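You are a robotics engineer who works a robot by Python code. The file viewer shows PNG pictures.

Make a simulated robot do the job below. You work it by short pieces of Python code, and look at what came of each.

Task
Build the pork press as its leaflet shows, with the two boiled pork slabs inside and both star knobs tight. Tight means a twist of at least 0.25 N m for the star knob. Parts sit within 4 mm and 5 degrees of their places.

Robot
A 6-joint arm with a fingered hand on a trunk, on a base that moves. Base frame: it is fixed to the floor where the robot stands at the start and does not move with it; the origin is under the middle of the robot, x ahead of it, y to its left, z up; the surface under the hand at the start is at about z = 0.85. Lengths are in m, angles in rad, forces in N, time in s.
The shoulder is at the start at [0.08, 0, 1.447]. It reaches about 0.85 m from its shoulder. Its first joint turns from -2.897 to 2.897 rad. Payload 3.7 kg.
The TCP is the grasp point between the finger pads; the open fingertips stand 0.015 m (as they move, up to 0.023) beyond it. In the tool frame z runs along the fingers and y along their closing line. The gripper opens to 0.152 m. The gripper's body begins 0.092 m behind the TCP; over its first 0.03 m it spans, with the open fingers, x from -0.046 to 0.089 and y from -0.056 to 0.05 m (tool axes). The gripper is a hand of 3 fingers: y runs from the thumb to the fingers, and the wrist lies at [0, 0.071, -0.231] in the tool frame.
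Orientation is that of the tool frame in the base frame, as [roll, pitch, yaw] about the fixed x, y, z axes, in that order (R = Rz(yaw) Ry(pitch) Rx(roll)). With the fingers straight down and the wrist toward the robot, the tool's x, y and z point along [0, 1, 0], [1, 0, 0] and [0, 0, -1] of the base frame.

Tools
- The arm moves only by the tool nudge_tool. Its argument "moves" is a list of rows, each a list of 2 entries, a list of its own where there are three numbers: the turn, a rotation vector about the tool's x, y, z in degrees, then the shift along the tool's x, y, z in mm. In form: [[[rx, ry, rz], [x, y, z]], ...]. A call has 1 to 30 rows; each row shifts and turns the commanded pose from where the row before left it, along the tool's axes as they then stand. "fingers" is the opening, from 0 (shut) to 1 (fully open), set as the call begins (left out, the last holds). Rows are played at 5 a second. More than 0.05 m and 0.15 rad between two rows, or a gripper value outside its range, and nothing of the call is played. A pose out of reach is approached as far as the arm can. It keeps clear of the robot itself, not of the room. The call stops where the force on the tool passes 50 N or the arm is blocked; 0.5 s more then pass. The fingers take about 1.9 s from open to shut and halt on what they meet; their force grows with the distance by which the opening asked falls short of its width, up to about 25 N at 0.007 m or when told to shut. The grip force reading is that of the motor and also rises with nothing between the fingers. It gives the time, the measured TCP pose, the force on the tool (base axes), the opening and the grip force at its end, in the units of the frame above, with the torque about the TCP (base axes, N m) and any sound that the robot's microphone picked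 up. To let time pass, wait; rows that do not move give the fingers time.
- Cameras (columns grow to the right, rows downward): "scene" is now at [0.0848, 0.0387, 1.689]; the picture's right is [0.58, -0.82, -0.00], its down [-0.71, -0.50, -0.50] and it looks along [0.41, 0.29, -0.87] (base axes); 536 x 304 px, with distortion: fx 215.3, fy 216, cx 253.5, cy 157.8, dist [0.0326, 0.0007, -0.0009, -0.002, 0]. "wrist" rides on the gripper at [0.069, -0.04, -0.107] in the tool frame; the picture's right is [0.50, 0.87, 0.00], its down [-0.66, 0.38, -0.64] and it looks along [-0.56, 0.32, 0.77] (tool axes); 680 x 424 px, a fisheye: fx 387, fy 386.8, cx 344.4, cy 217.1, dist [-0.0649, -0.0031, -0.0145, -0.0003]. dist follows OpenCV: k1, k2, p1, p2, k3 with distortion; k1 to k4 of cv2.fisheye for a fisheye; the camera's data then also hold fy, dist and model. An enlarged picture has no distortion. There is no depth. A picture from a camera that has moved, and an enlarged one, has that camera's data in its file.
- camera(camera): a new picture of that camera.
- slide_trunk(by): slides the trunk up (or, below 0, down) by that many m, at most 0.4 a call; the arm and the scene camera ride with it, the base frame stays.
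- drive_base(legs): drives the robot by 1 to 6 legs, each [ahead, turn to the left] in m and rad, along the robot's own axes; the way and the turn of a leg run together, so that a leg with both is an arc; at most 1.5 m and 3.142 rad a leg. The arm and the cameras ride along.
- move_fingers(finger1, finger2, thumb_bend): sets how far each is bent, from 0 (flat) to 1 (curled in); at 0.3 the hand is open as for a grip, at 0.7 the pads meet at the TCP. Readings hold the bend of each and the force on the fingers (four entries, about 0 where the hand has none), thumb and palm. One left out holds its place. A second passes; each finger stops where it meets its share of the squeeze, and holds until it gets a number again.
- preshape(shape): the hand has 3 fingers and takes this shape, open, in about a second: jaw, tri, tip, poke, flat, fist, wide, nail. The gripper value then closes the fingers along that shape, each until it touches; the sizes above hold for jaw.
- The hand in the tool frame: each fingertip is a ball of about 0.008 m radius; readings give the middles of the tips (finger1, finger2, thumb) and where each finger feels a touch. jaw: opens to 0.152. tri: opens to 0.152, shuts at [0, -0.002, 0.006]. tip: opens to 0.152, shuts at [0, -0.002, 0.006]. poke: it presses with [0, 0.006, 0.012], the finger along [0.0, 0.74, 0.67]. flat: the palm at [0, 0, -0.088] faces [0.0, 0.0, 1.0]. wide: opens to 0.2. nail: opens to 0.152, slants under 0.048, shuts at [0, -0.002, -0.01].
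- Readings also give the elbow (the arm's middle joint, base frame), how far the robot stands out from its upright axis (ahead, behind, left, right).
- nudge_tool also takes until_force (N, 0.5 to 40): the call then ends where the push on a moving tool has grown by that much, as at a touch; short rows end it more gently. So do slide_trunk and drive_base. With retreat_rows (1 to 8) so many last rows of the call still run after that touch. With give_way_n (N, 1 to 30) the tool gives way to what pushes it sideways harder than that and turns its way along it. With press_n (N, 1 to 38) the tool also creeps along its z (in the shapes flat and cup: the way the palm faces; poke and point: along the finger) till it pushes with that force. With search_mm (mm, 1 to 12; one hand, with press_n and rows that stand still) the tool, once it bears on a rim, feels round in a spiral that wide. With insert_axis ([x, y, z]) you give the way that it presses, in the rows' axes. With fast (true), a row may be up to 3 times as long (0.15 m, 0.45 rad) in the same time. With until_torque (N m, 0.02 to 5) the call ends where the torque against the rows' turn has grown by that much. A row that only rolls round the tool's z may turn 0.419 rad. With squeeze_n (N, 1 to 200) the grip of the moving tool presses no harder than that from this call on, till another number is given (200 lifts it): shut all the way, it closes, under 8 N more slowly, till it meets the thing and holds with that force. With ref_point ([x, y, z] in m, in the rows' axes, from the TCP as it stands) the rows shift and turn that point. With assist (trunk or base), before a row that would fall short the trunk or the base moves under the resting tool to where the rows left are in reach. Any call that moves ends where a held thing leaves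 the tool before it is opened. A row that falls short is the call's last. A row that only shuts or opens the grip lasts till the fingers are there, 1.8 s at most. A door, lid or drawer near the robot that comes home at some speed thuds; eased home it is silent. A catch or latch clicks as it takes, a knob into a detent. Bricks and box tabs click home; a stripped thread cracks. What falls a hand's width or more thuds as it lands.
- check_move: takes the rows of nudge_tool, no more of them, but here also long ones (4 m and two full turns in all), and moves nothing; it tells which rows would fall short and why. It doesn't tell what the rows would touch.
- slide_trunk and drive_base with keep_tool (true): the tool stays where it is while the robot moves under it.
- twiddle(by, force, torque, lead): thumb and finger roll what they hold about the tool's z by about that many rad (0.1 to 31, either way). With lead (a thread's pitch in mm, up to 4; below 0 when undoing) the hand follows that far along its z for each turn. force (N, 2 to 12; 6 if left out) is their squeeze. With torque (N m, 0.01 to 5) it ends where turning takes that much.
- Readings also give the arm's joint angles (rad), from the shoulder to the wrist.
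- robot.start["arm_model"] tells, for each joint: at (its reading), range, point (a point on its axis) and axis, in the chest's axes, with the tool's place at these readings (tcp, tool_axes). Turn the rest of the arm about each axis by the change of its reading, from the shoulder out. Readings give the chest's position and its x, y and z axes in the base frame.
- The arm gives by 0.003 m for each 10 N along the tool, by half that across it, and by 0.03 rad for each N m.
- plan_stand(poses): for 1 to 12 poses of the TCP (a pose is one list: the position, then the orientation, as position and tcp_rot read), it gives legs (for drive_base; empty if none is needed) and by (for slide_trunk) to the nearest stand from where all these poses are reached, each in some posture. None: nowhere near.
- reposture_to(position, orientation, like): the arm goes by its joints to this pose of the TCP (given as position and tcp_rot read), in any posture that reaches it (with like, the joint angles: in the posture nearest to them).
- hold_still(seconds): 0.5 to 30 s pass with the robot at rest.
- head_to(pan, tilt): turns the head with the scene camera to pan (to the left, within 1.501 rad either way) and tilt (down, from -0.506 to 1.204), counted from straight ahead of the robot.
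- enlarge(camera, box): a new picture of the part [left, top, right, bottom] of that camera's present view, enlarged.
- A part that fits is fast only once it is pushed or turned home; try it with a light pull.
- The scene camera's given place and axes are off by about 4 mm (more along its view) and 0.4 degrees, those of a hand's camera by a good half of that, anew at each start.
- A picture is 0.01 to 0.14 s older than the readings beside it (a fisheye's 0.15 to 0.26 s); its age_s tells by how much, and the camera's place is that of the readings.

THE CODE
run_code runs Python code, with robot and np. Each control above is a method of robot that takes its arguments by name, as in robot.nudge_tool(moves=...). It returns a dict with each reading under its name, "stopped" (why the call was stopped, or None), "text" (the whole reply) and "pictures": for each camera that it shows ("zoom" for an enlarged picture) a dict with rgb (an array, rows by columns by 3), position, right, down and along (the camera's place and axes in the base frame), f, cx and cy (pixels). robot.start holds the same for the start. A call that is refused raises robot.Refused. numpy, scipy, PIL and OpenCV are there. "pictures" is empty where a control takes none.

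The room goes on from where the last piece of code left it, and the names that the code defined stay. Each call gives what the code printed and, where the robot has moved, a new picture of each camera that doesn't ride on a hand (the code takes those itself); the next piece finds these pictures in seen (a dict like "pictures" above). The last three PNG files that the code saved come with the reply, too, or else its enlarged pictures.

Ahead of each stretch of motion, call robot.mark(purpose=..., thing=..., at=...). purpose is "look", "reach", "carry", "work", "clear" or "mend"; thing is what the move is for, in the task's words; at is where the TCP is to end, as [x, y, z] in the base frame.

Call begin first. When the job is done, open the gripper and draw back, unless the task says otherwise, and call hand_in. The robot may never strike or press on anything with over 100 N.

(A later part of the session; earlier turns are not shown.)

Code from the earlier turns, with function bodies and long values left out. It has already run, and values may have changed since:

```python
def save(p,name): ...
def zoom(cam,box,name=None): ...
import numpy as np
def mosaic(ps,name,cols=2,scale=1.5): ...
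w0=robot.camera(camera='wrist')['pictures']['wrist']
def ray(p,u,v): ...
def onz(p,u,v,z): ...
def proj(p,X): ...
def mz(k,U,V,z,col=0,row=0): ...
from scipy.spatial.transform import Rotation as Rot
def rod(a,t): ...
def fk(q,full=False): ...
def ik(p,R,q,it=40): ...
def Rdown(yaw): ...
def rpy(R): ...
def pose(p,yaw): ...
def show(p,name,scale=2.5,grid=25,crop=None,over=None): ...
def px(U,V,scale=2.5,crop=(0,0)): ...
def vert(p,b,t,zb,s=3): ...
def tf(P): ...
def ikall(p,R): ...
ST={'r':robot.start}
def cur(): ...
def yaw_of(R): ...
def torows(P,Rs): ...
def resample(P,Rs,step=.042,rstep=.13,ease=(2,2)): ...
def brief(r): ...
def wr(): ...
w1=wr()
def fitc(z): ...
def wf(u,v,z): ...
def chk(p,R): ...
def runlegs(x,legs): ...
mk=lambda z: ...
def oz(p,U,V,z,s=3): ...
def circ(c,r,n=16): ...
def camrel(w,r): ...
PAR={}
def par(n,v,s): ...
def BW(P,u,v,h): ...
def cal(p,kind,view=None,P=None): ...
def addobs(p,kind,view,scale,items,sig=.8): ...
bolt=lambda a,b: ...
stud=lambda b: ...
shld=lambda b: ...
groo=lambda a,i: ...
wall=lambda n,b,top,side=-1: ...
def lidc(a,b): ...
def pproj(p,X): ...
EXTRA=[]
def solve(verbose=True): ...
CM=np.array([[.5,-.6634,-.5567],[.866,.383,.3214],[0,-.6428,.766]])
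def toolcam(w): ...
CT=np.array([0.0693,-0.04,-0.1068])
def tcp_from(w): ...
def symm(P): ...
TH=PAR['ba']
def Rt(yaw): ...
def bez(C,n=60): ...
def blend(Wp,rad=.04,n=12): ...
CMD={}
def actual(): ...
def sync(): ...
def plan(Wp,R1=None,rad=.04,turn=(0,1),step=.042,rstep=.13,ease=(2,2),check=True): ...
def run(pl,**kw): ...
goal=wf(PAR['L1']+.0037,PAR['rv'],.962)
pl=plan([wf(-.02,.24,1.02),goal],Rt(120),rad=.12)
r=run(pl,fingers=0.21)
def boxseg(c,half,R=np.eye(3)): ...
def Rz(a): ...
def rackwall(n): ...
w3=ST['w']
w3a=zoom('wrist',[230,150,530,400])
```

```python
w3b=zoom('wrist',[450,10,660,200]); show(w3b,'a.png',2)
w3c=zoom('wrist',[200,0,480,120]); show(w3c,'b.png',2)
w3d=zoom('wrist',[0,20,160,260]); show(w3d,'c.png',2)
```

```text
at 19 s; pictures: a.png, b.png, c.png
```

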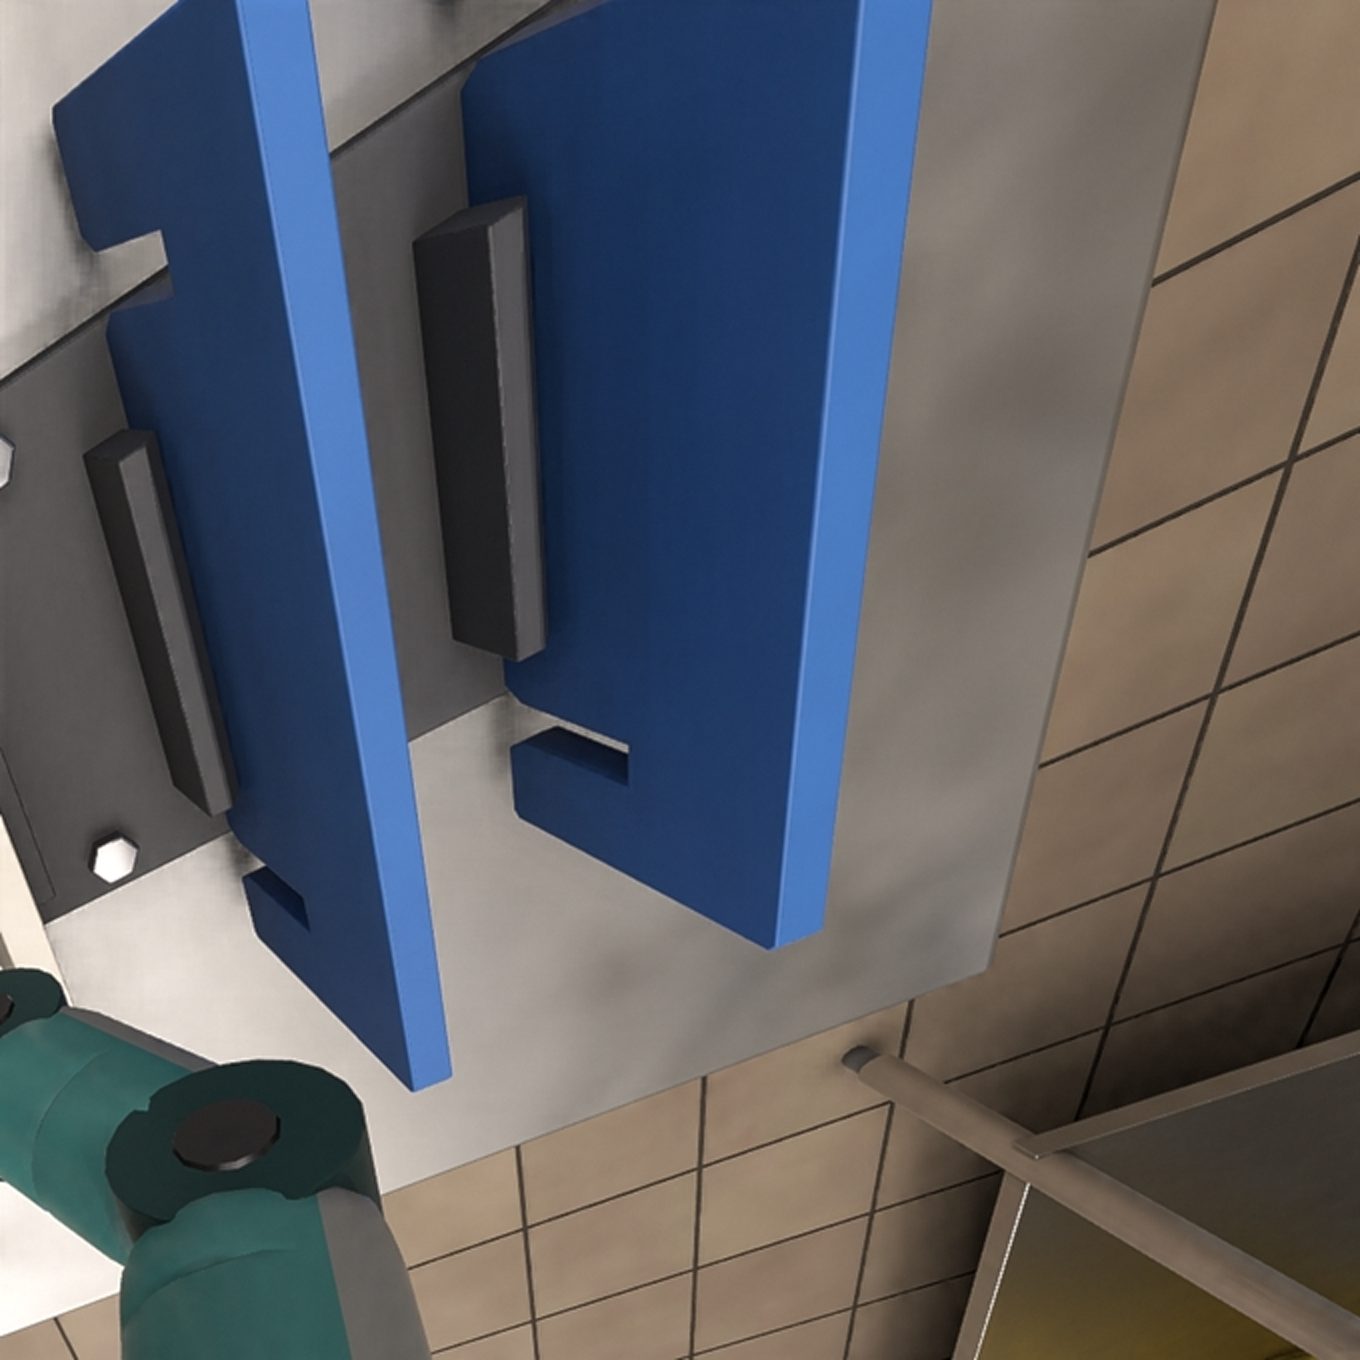

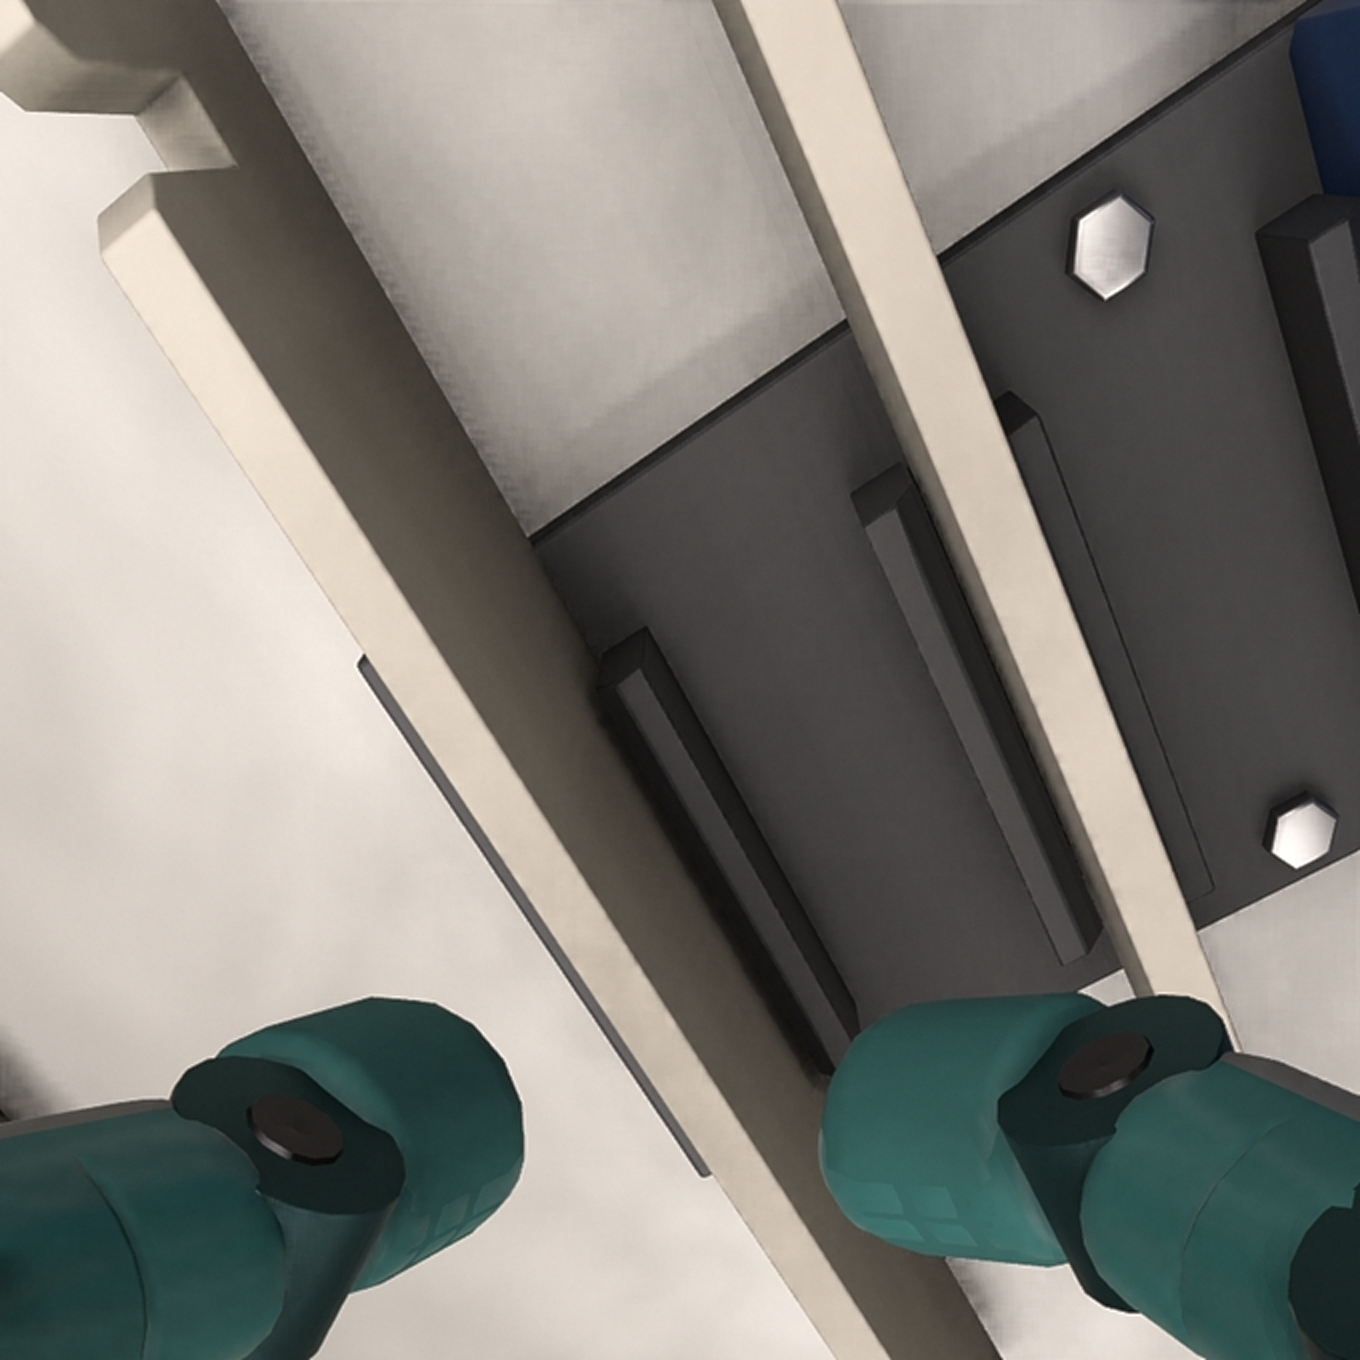

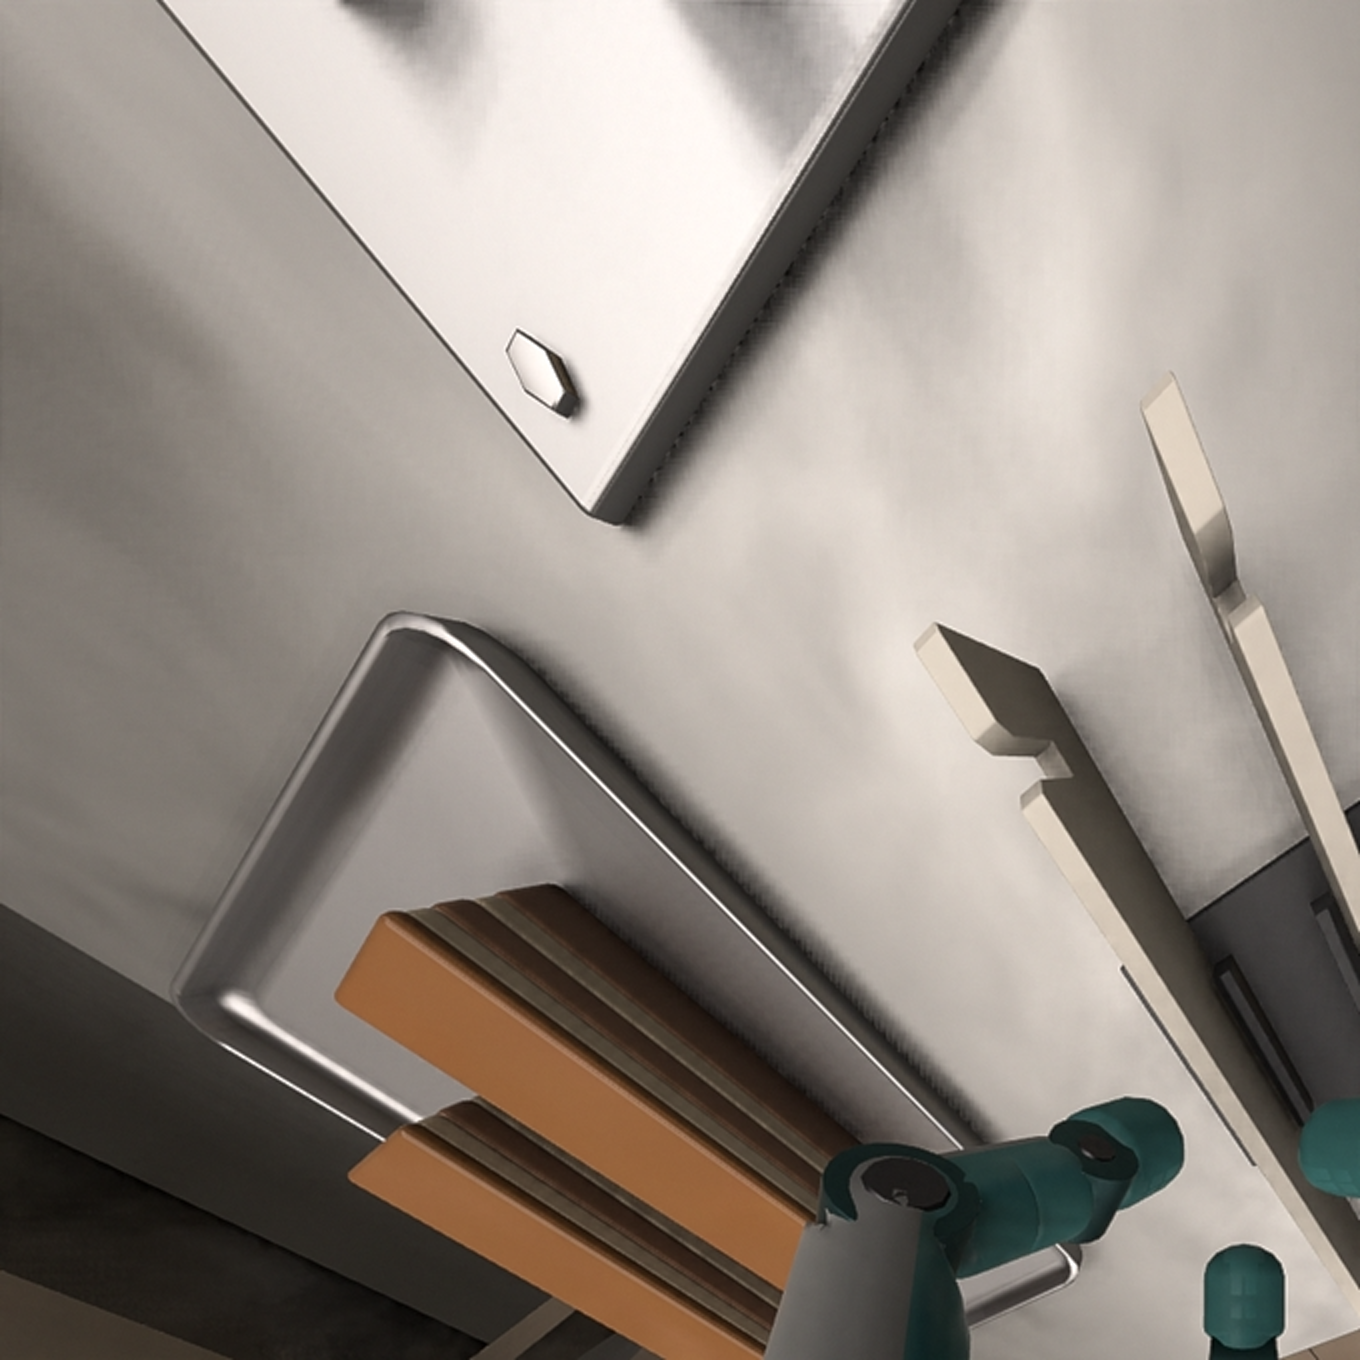

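```python
addobs(w3a,'w','w3',2.3,[(wall('L1',1,1,-1),(991,746)),(wall('L1',1,1,1),(951,760)),(wall('L1',1,0,-1),(915,436))],1.5)
addobs(w3b,'w','w3',2,[(wall('B1',1,1,1),(414,1094)),(wall('B1',1,1,-1),(453,1080)),(wall('B2',1,1,1),(775,951)),(wall('B2',1,1,-1),(824,932)),(wall('B1',1,0,1),(256,936)),(wall('B2',1,0,1),(514,813)),(wall('B1',-1,0,1),(51,108))],1.5)
addobs(w3d,'w','w3',2,[(bolt(1,1),(535,368)),(wall('L1',-1,1,-1),(934,621)),(wall('L1',-1,1,1),(912,646)),(wall('L1',-1,0,-1),(1040,667)),(wall('L2',-1,1,-1),(1170,370)),(wall('L2',-1,1,1),(1140,402))],1.0)
s=solve(); TH=PAR['ba']; BC=np.array([PAR['bx'],PAR['by']])
print(tf(ST['p']),yaw_of(ST['R'])-np.degrees(TH))
```

```text
rms [('v1', 0.59), ('v1', 0.47), ('v1', 0.41), ('v0', 0.19), ('v0', 0.35), ('v0', 0.33), ('v0', 0.69), ('w2', 0.35), ('w2', 0.47), ('w3', 0.55), ('w3', 0.48), ('w3', 0.58)]
st0=8.3(1.9), sr0=-4.4(1.9), st1=-0.7(2.1), sr1=0.9(1.6), st2=5.6(3.0), sr2=-1.9(1.7), wt0=2.8(0.6), wr0=-2.8(1.7), wt1=-0.7(2.0), wr1=0.9(1.8), wt2=-3.4(2.8), wr2=-3.0(1.9), bx=577.7(1.3), by=401.7(1.5), bz=860.9(3.0), ba=88.5(1.8), bu=70.1(0.2), bv=155.1(0.3), bh=3.1(0.4), pv=137.3(0.3), ph=85.9(0.5), sh=111.2(0.5), gu=37.4(0.2), gv=74.9(0.2), cuo=59.3(10.0), cuc=49.7(10.0), cvi=100.0(10.0), cvo=120.0(10.0), wl=111.7(0.3), wh=64.6(0.4), rz=-0.8(0.6), rv=350.5(0.6), bl=69.9(0.2), L1=15.2(0.3), L2=-34.8(0.3), B1=-85.0(0.4), B2=-135.3(0.4), lu=-142.0(0.8), lv=-294.4(0.7), la=0.9(3.2), lw=44.1(0.3), ll=86.7(0.4), lz=-2.7(1.4)
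[0.0178 0.3529 0.9631] 119.77947571970424
at 19 s; pictures: none, as the robot has not moved
```

```python
def ball(c,o,r=.008):
    d=c-o; d/=np.linalg.norm(d); a=np.cross(d,[1,0,0.3]); a/=np.linalg.norm(a); b=np.cross(d,a)
    t=np.linspace(0,2*np.pi,25); return c+r*(np.cos(t)[:,None]*a+np.sin(t)[:,None]*b)
def tipballs(c,rr,z=.006): return [ball(np.array(t),c['position']) for t in([.866*rr,.5*rr,z],[-.866*rr,.5*rr,z],[0,-rr,z])]
zt=zoom('wrist',[230,90,450,300]); c=toolcam(zt); A=show(c,'a.png',1.5,over=tipballs(c,.0242))
c=toolcam(w0); B=show(c,'b.png',2.3,over=tipballs(c,.084))
```

```text
at 19 s; pictures: a.png, b.png
```

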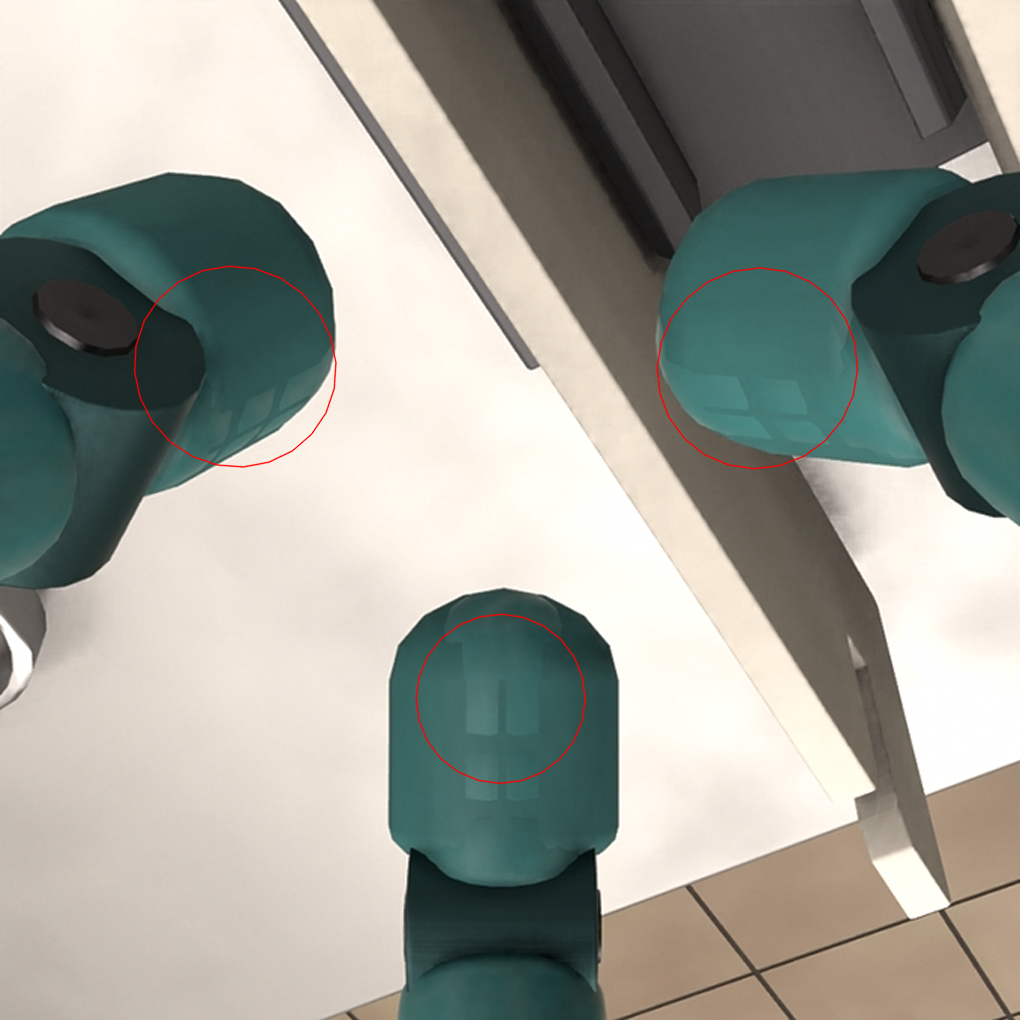

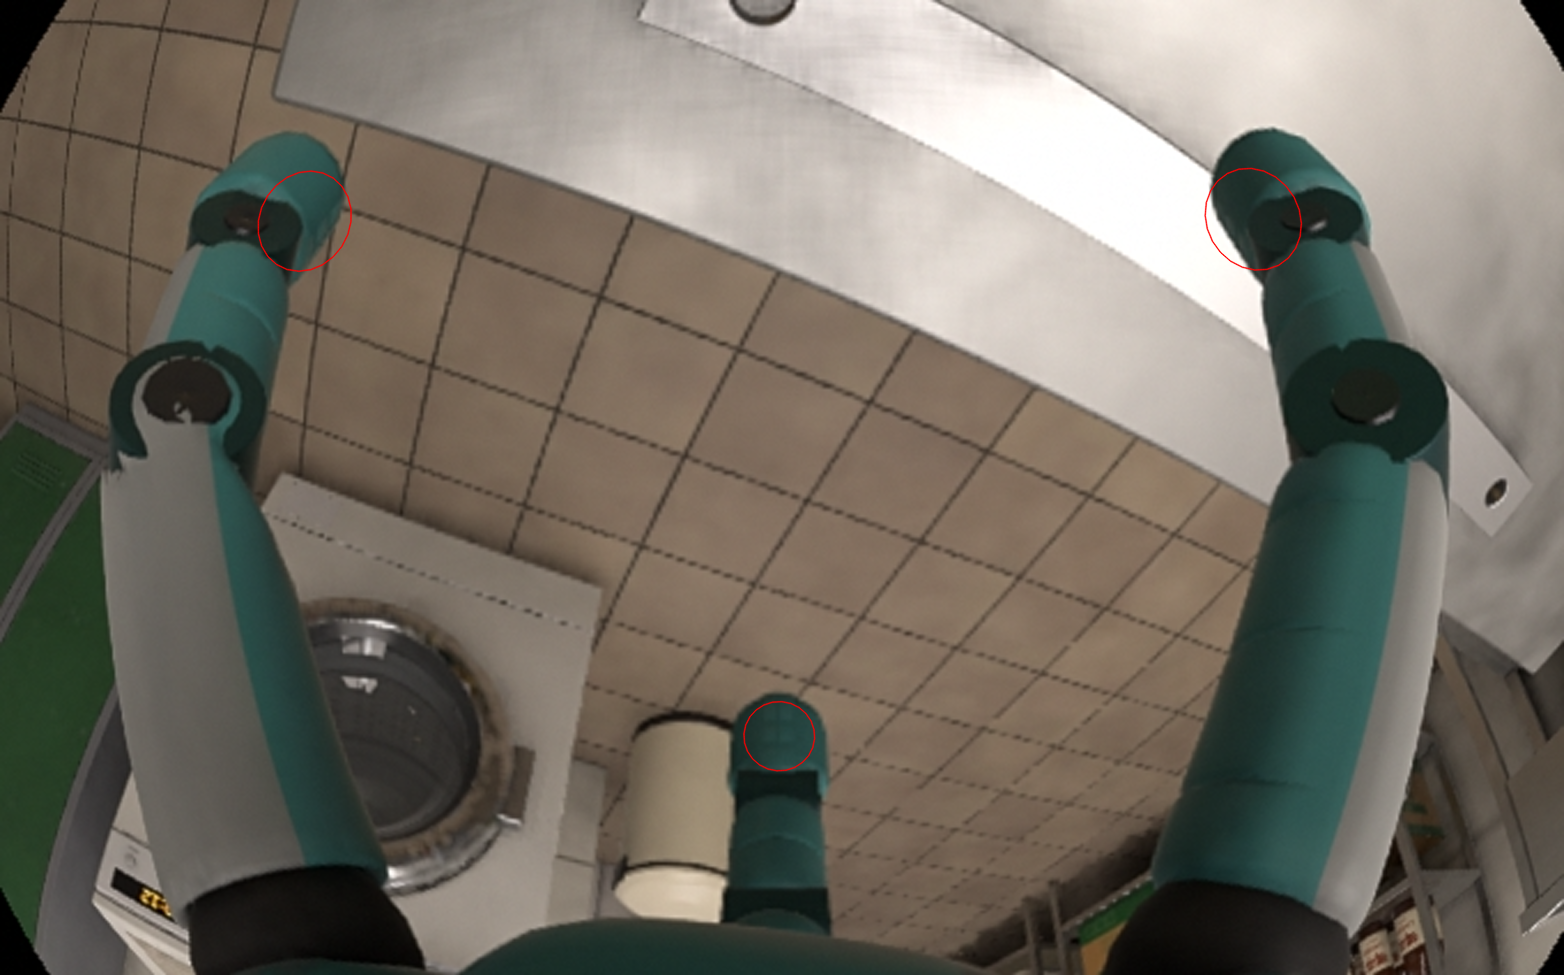

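```python
def tipc(P):
    out=[]
    for pic,rr,sc,tg,sg in[(zt,.0242,1.5,[[760,330],[503,673],[233,330]],[[8,15],[4,10],[8,15]]),(w0,.084,2.3,[[1260,197],[779,730],[295,199]],[[7,12],[4,6],[7,12]])]:
        q=dict(pic); q['position']=CT; q['right'],q['down'],q['along']=CM.T
        uv=pproj(cal(q,'w',None,P),np.array([[.866*rr,.5*rr,.006],[-.866*rr,.5*rr,.006],[0,-rr,.006]]))
        out.append(((uv-np.array([px(*t,sc) for t in tg]))*sc/np.array(sg)).ravel())
    return np.concatenate(out)
EXTRA.append(tipc); s=solve(); TH=PAR['ba']; BC=np.array([PAR['bx'],PAR['by']])
def corr(p,R):
    # commanded pose that brings the true pose to (p,R), given the present offset
    return p+CMD['p']-ST['p'], R@ST['R'].T@CMD['R']
top=PAR['bz']+PAR['rz']+PAR['wh']; print('wall top',top)
g=wf(PAR['L1']+.0037,PAR['rv'],top-.0105+.006)
gp,gR=corr(g,Rt(120))
pl=plan([gp],gR,step=.02,ease=(1,2),turn=(0,.6))
robot.mark(purpose='reach',thing='far long wall',at=g.tolist())
r=run(pl)
if not r['stopped']:
    r=brief(robot.nudge_tool(moves=[[[0,0,0],[0,0,0]]],fingers=0.0)); print(r['fingertips'],r['bend'])
    ST['p'],ST['R'],ST['w']=actual(); print(tf(ST['p']),yaw_of(ST['R'])-np.degrees(TH))
show(cal(ST['w'],'w'),'a.png',2.3,over=sum([rackwall(n) for n in('L1','L2','B1')],[]))
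```

```text
rms [('v1', 0.59), ('v1', 0.49), ('v1', 0.41), ('v0', 0.21), ('v0', 0.38), ('v0', 0.34), ('v0', 0.68), ('w2', 0.36), ('w2', 0.44), ('w3', 0.55), ('w3', 0.47), ('w3', 0.57)]
st0=6.7(1.6), sr0=-4.1(1.9), st1=-2.3(1.7), sr1=1.0(1.7), st2=6.5(1.7), sr2=-2.7(1.7), wt0=2.6(0.4), wr0=-2.8(1.7), wt1=1.5(0.6), wr1=1.7(1.8), wt2=-1.3(1.2), wr2=-3.5(1.8), bx=579.6(0.8), by=404.1(0.9), bz=860.6(1.2), ba=89.4(1.8), bu=70.1(0.2), bv=155.2(0.3), bh=3.1(0.4), pv=137.3(0.3), ph=86.0(0.5), sh=111.2(0.5), gu=37.4(0.2), gv=74.9(0.2), cuo=59.3(10.0), cuc=49.7(10.0), cvi=100.0(10.0), cvo=120.0(10.0), wl=111.7(0.3), wh=64.6(0.4), rz=-0.7(0.6), rv=350.6(0.6), bl=69.9(0.2), L1=15.1(0.3), L2=-34.8(0.3), B1=-85.1(0.4), B2=-135.4(0.4), lu=-142.0(0.8), lv=-294.5(0.7), la=1.1(3.2), lw=44.1(0.3), ll=86.8(0.4), lz=-2.9(1.4)
wall top 0.9244923138637987
4 rows: every row is in reach
t 20.4 stop: None | p [0.5691 0.7508 0.9189] yaw 125.0 zax [-0.0048  0.0034 -1.    ] | F [-0.4, 0.5, -0.5] T [0.0, 0.0, 0.0] gap 0.0312 grip 0.1
   q [-0.435, 0.407, 0.0, 1.309, -0.691, -1.627, -1.731] chest [0.0748, 0.5867, 1.4459] ff [0.0, 0.0, 0.0, 0.0, 0.1, 0.0]
    joints allow a turn about the tool's z of: [0.873, -1.222]
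   true uvz [0.0209 0.3486 0.9202] yaw 119.74 | minus cmd mm [-0.2556  0.9836  1.3123] deg [ 0.06  0.3  -0.27]
t 21.7 stop: None | p [0.569  0.7508 0.9192] yaw 125.0 zax [-0.0048  0.0034 -1.    ] | F [-1.1, 0.6, -0.5] T [-0.02, 0.01, -0.01] gap 0.0042 grip 0.1
   q [-0.435, 0.407, 0.0, 1.311, -0.691, -1.627, -1.731] chest [0.0749, 0.5866, 1.4459] ff [1.1, 0.6, 0.0, 0.0, 0.6, 0.0]
    mean force: [-0.01, -0.07, 0.33] | touch: [[0.0063, 0.0035, 0.0064], [-0.0027, 0.0086, 0.0072], [0.007, -0.0067, 0.0064]] | joints allow a turn about the tool's z of: [0.873, -1.222]
[[0.013, 0.0081, 0.0072], [-0.0091, 0.0046, 0.0075], [0.0002, -0.0102, 0.007]] [0.66, 0.69, 0.69]
[0.0208 0.3486 0.9204] 119.74787241330947
at 22 s; pictures: scene, a.png
```

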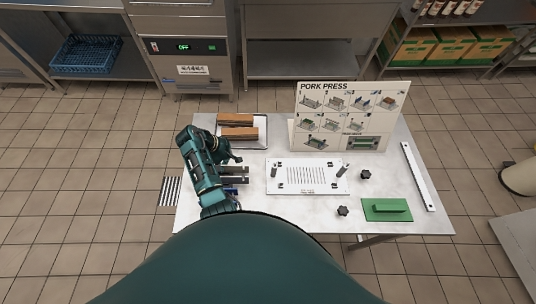

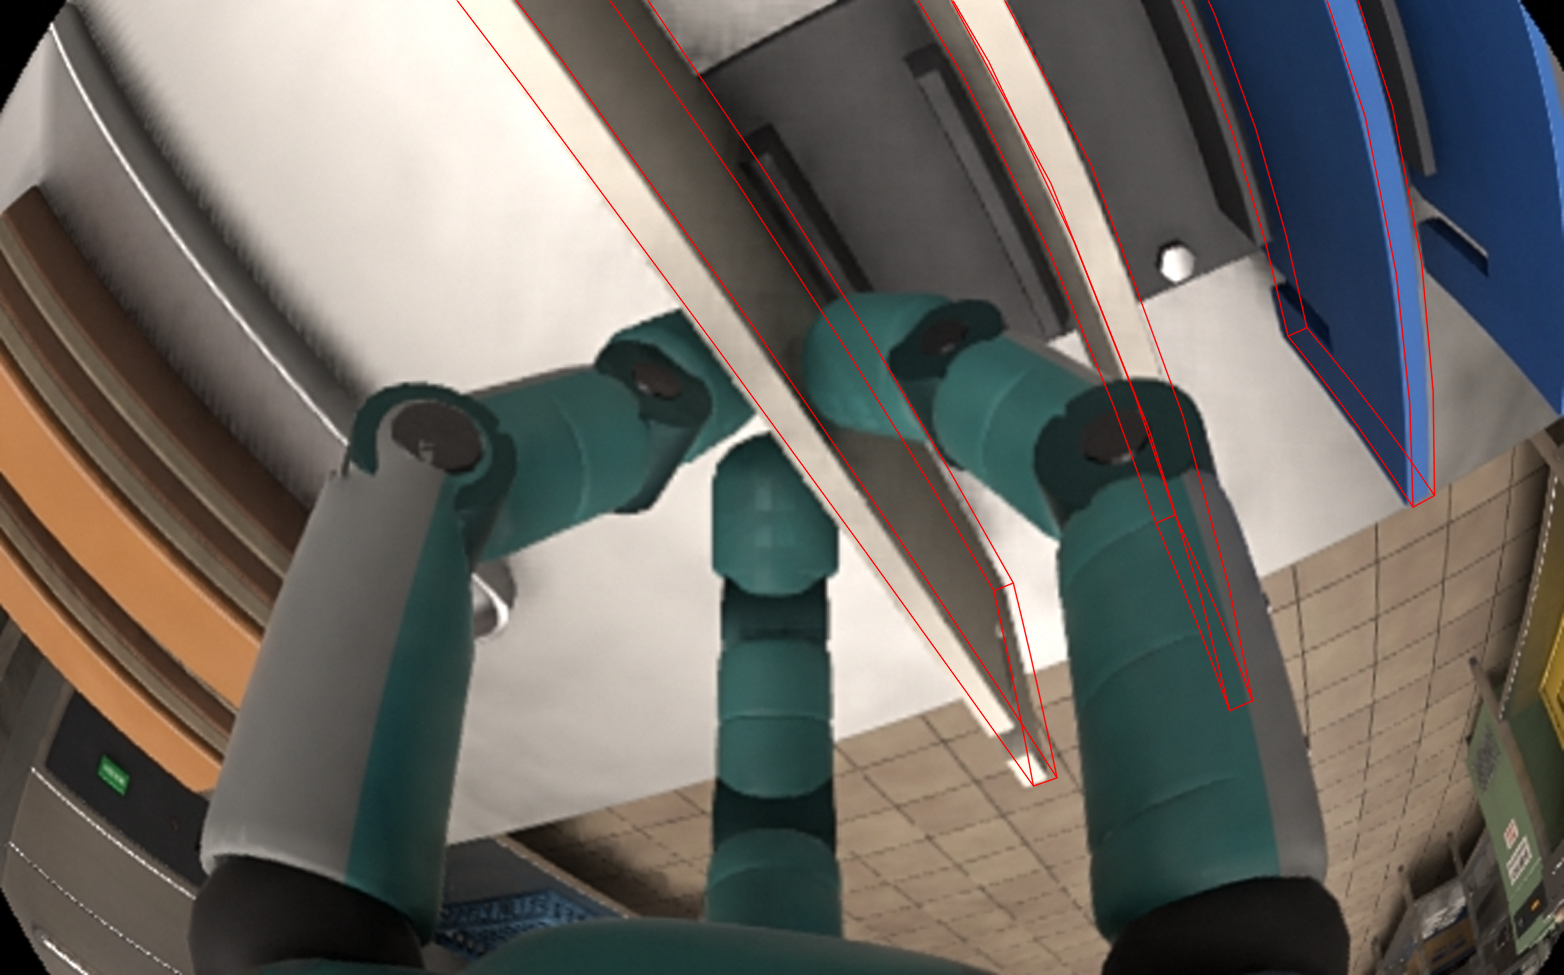

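```python
r=brief(robot.hold_still(seconds=0.5)); print(r['fingertips'],r['bend'])
ST['p'],ST['R'],ST['w']=actual(); print(tf(ST['p']),yaw_of(ST['R'])-np.degrees(TH))
show(cal(ST['w'],'w'),'a.png',2.3,over=sum([rackwall(n) for n in('L1','L2','B1')],[]))
```

```text
t 22.2 stop: None | p [0.5688 0.7508 0.9186] yaw 125.0 zax [-0.0048  0.0034 -1.    ] | F [-0.7, -0.4, 0.4] T [0.02, 0.01, 0.0] gap 0.0046 grip 25.0
   q [-0.435, 0.407, 0.0, 1.307, -0.691, -1.627, -1.73] chest [0.075, 0.5865, 1.4459] ff [17.0, 0.0, 0.0, 0.0, 0.0, 0.1]
    mean force: [-0.36, 0.18, 0.2] | touch: [[0.0065, 0.0039, 0.0062], -, -]
[[0.0124, 0.0072, 0.0063], [-0.0062, 0.003, 0.005], [0.0006, -0.0067, 0.004]] [0.67, 0.71, 0.69]
[0.0207 0.3486 0.9198] 119.71186390052853
at 22 s; pictures: scene, a.png
```

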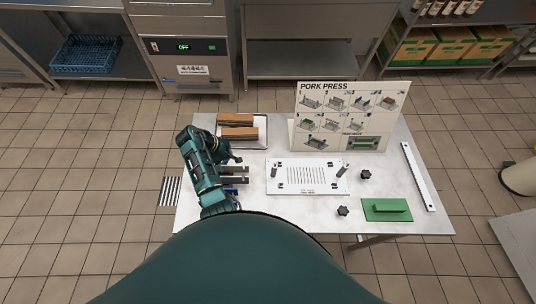

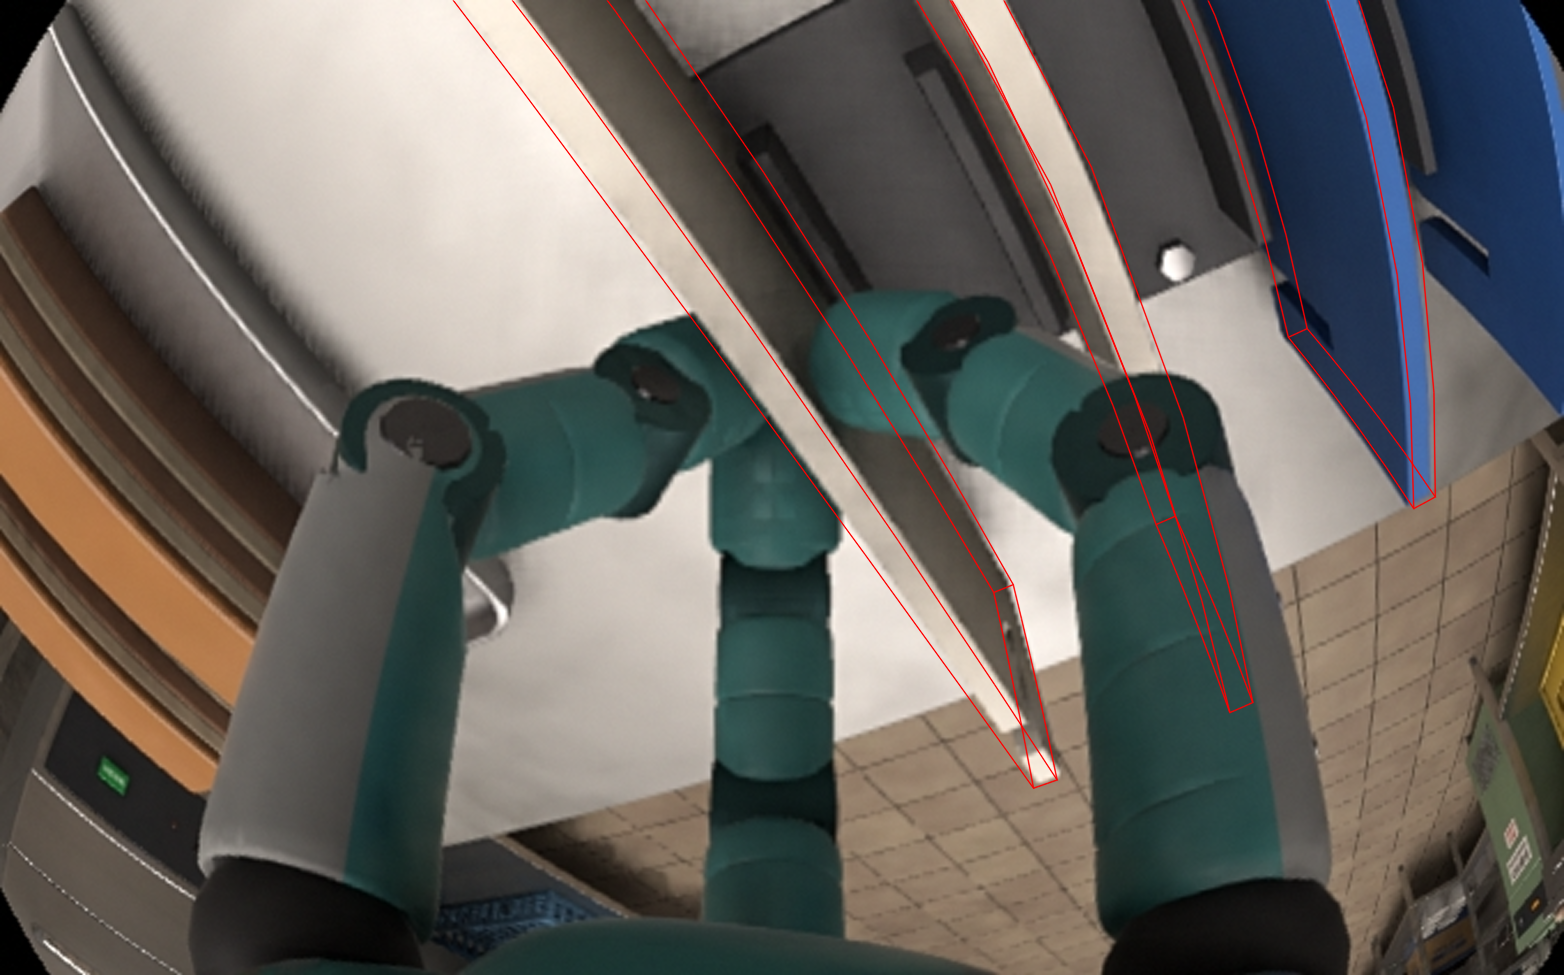

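```python
robot.mark(purpose='carry',thing='far long wall',at=wf(.053,0,.921).tolist())
pl=plan([CMD['p']+[0,0,.012]],step=.008,ease=(1,0),check=False)
pl['rows']+= [[[0,0,0],[0,0,0]]]*2
r=run(pl); print(r['fingertips'])
def heldseg(n,dz):
    return [s+[0,0,dz] for s in rackwall(n)]
show(cal(ST['w'],'w'),'a.png',2.3,over=heldseg('L1',.012))
zs=zoom('scene',[200,135,290,190]); show(cal(zs,'s'),'b.png',2.5,over=heldseg('L1',.012))
```

```text
t 23.4 stop: None | p [0.5684 0.7521 0.931 ] yaw 125.0 zax [-0.0048  0.0034 -1.    ] | F [-0.8, 0.4, -0.7] T [0.0, 0.03, -0.06] gap 0.005 grip 25.2
   q [-0.435, 0.408, 0.0, 1.351, -0.693, -1.662, -1.758] chest [0.075, 0.5866, 1.4459] ff [22.9, 0.1, 0.0, 0.0, 0.0, 0.0]
    mean force: [-0.51, 0.21, -0.8] | touch: [[0.0072, 0.0039, 0.0065], -, -] | joints allow a turn about the tool's z of: [0.698, -1.222]
   true uvz [0.0197 0.3466 0.9312] yaw 119.77 | minus cmd mm [-1.4616 -0.9388  0.3246] deg [ 0.1   0.35 -0.24]
[[0.0124, 0.0072, 0.0063], [-0.0052, 0.0028, 0.0045], [0.0, -0.0048, 0.0046]]
at 23 s; pictures: scene, a.png, b.png
```

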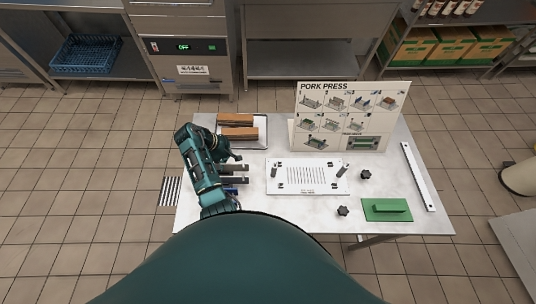

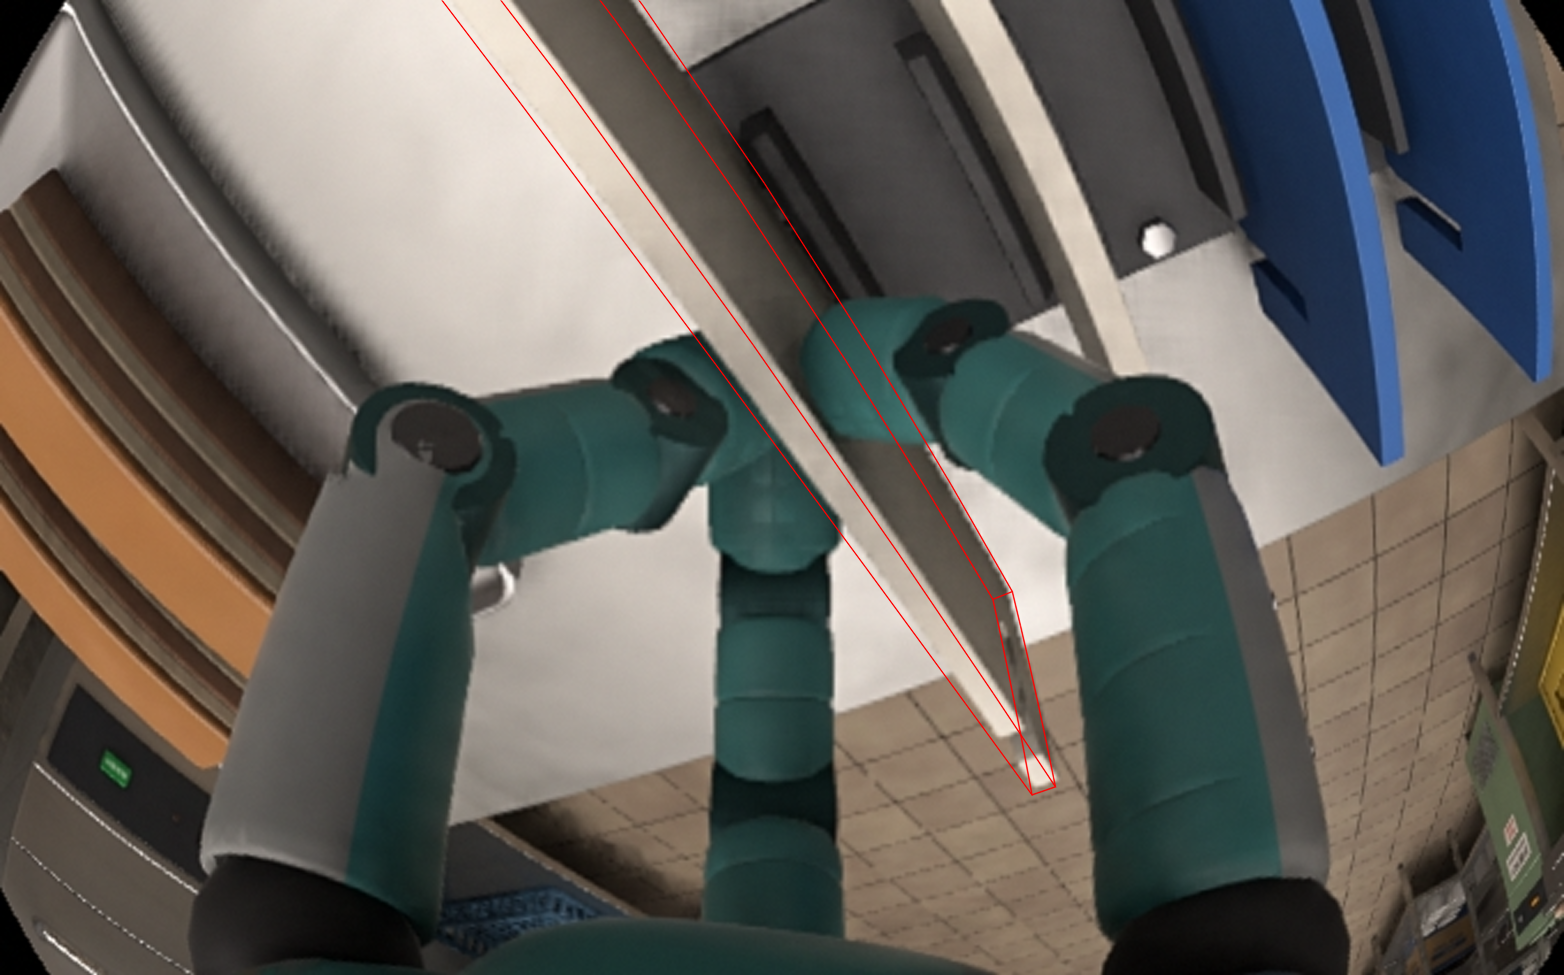

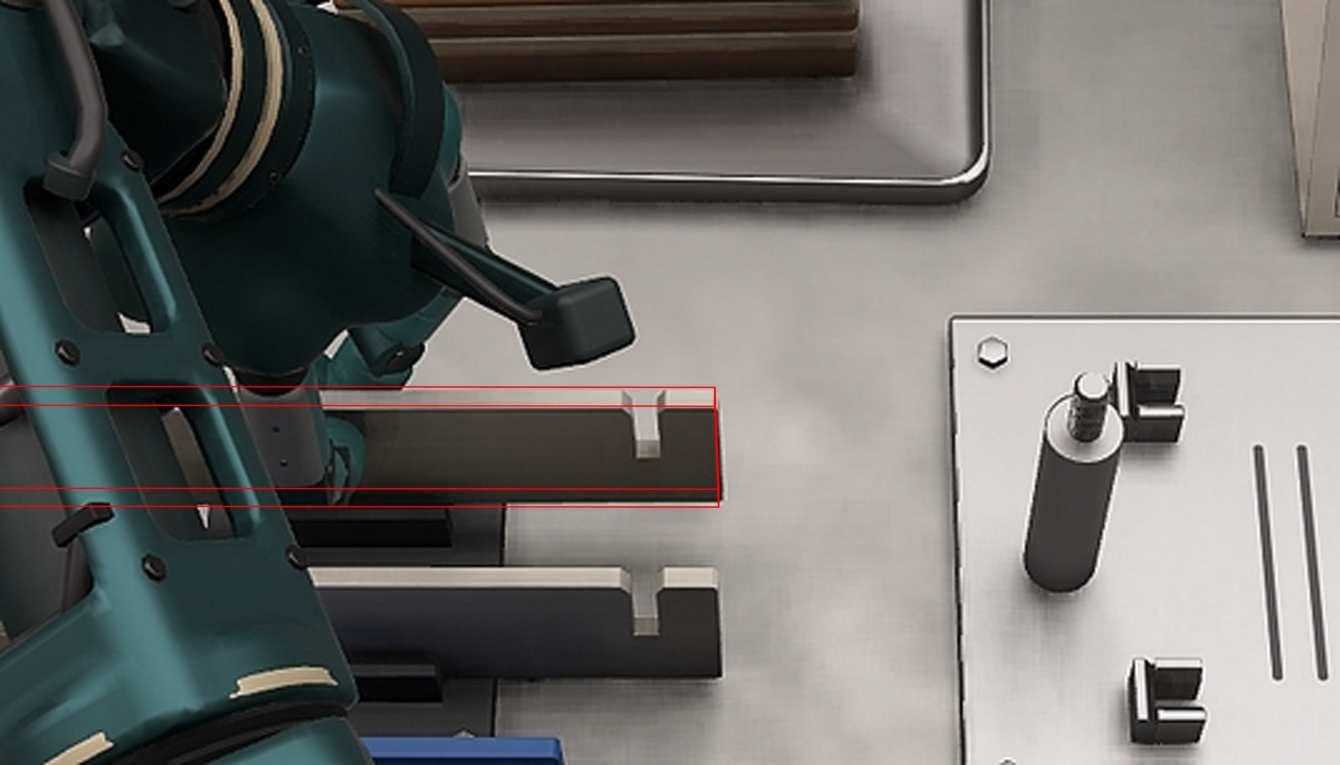

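```python
gp,gR=corr(wf(.055,-.003,.955),Rt(120))
pl=plan([CMD['p']+[0,0,.04],wf(.056,.28,1.0),wf(.056,.05,1.0),gp],gR,rad=[.02,.05,.05],step=.03,ease=(3,3))
print(np.array([tf(p) for p in pl['P']]))
r=run(pl,squeeze_n=12); print(r['fingertips'])
show(cal(ST['w'],'w'),'a.png',2.3)
```

```text
17 rows: every row is in reach
[[ 0.0212  0.3476  0.9309]
 [ 0.0212  0.3476  0.9382]
 [ 0.0212  0.3475  0.9528]
 [ 0.0252  0.3397  0.9722]
 [ 0.0373  0.3163  0.9844]
 [ 0.0479  0.2906  0.9932]
 [ 0.0539  0.2625  0.9982]
 [ 0.0559  0.2335  1.    ]
 [ 0.056   0.2043  1.    ]
 [ 0.056   0.1751  1.    ]
 [ 0.056   0.1459  1.    ]
 [ 0.056   0.1166  1.    ]
 [ 0.056   0.0875  0.9994]
 [ 0.0561  0.0589  0.9937]
 [ 0.0562  0.0323  0.9817]
 [ 0.0563  0.0145  0.969 ]
 [ 0.0564  0.0034  0.9595]
 [ 0.0565 -0.0021  0.9547]]
t 27.2 stop: None | p [0.6348 0.4047 0.9543] yaw 125.4 zax [ 0.0062 -0.     -1.    ] | F [-0.9, -0.1, -1.0] T [-0.01, -0.01, 0.03] gap 0.0047 grip 11.6
   q [0.377, 0.496, 0.0, 1.285, -0.433, -1.223, -2.445] chest [0.0751, 0.5862, 1.4459] ff [12.7, 0.0, 0.0, 0.1, 0.0, 0.0]
    touch: [[0.0073, 0.004, 0.0061], -, -] | joints allow a turn about the tool's z of: [1.396, -0.349]
   true uvz [ 0.0552 -0.0039  0.9539] yaw 120.27 | minus cmd mm [-1.2871 -1.8035 -0.8181] deg [0.08 0.06 0.03]
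[[0.0124, 0.0072, 0.0063], [-0.006, 0.0024, 0.0047], [0.0009, -0.0069, 0.0049]]
at 27 s; pictures: scene, a.png
```

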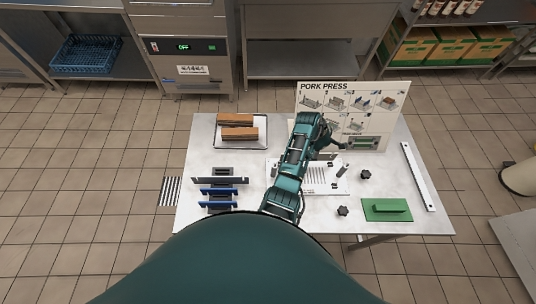

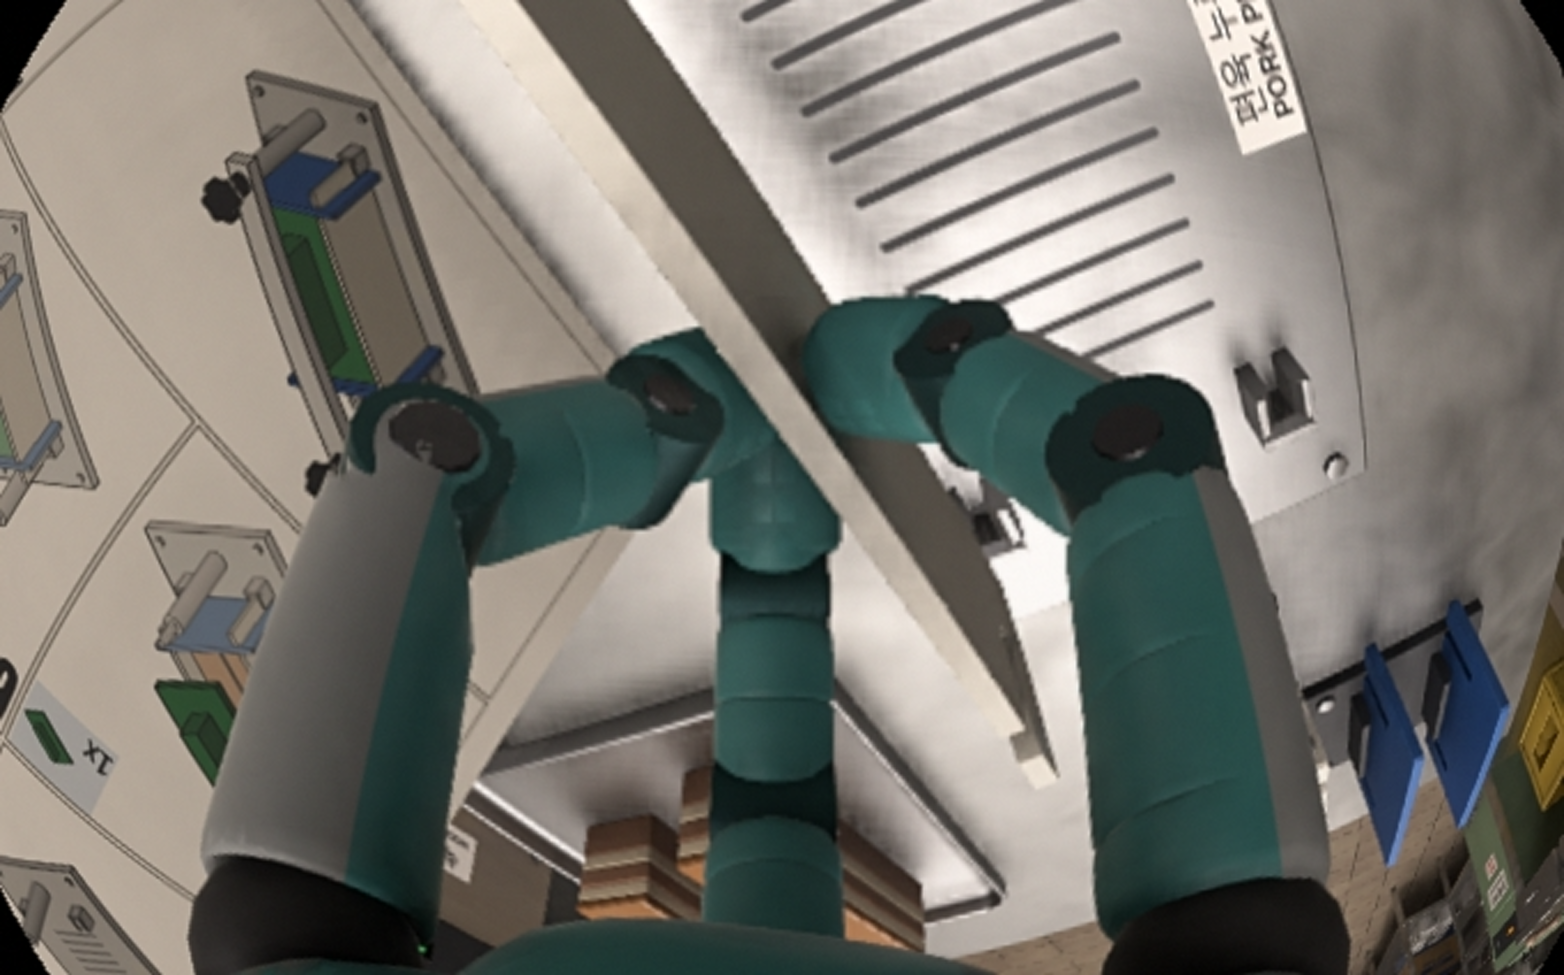

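```python
w4=ST['w']; p4,R4=ST['p'],ST['R']
w4a=zoom('wrist',[380,130,600,350]); show(w4a,'a.png',2)
w4b=zoom('wrist',[100,0,400,140]); show(w4b,'b.png',2)
s4=zoom('scene',[285,140,375,195]); show(s4,'c.png',3)
```

```text
at 27 s; pictures: a.png, b.png, c.png
```

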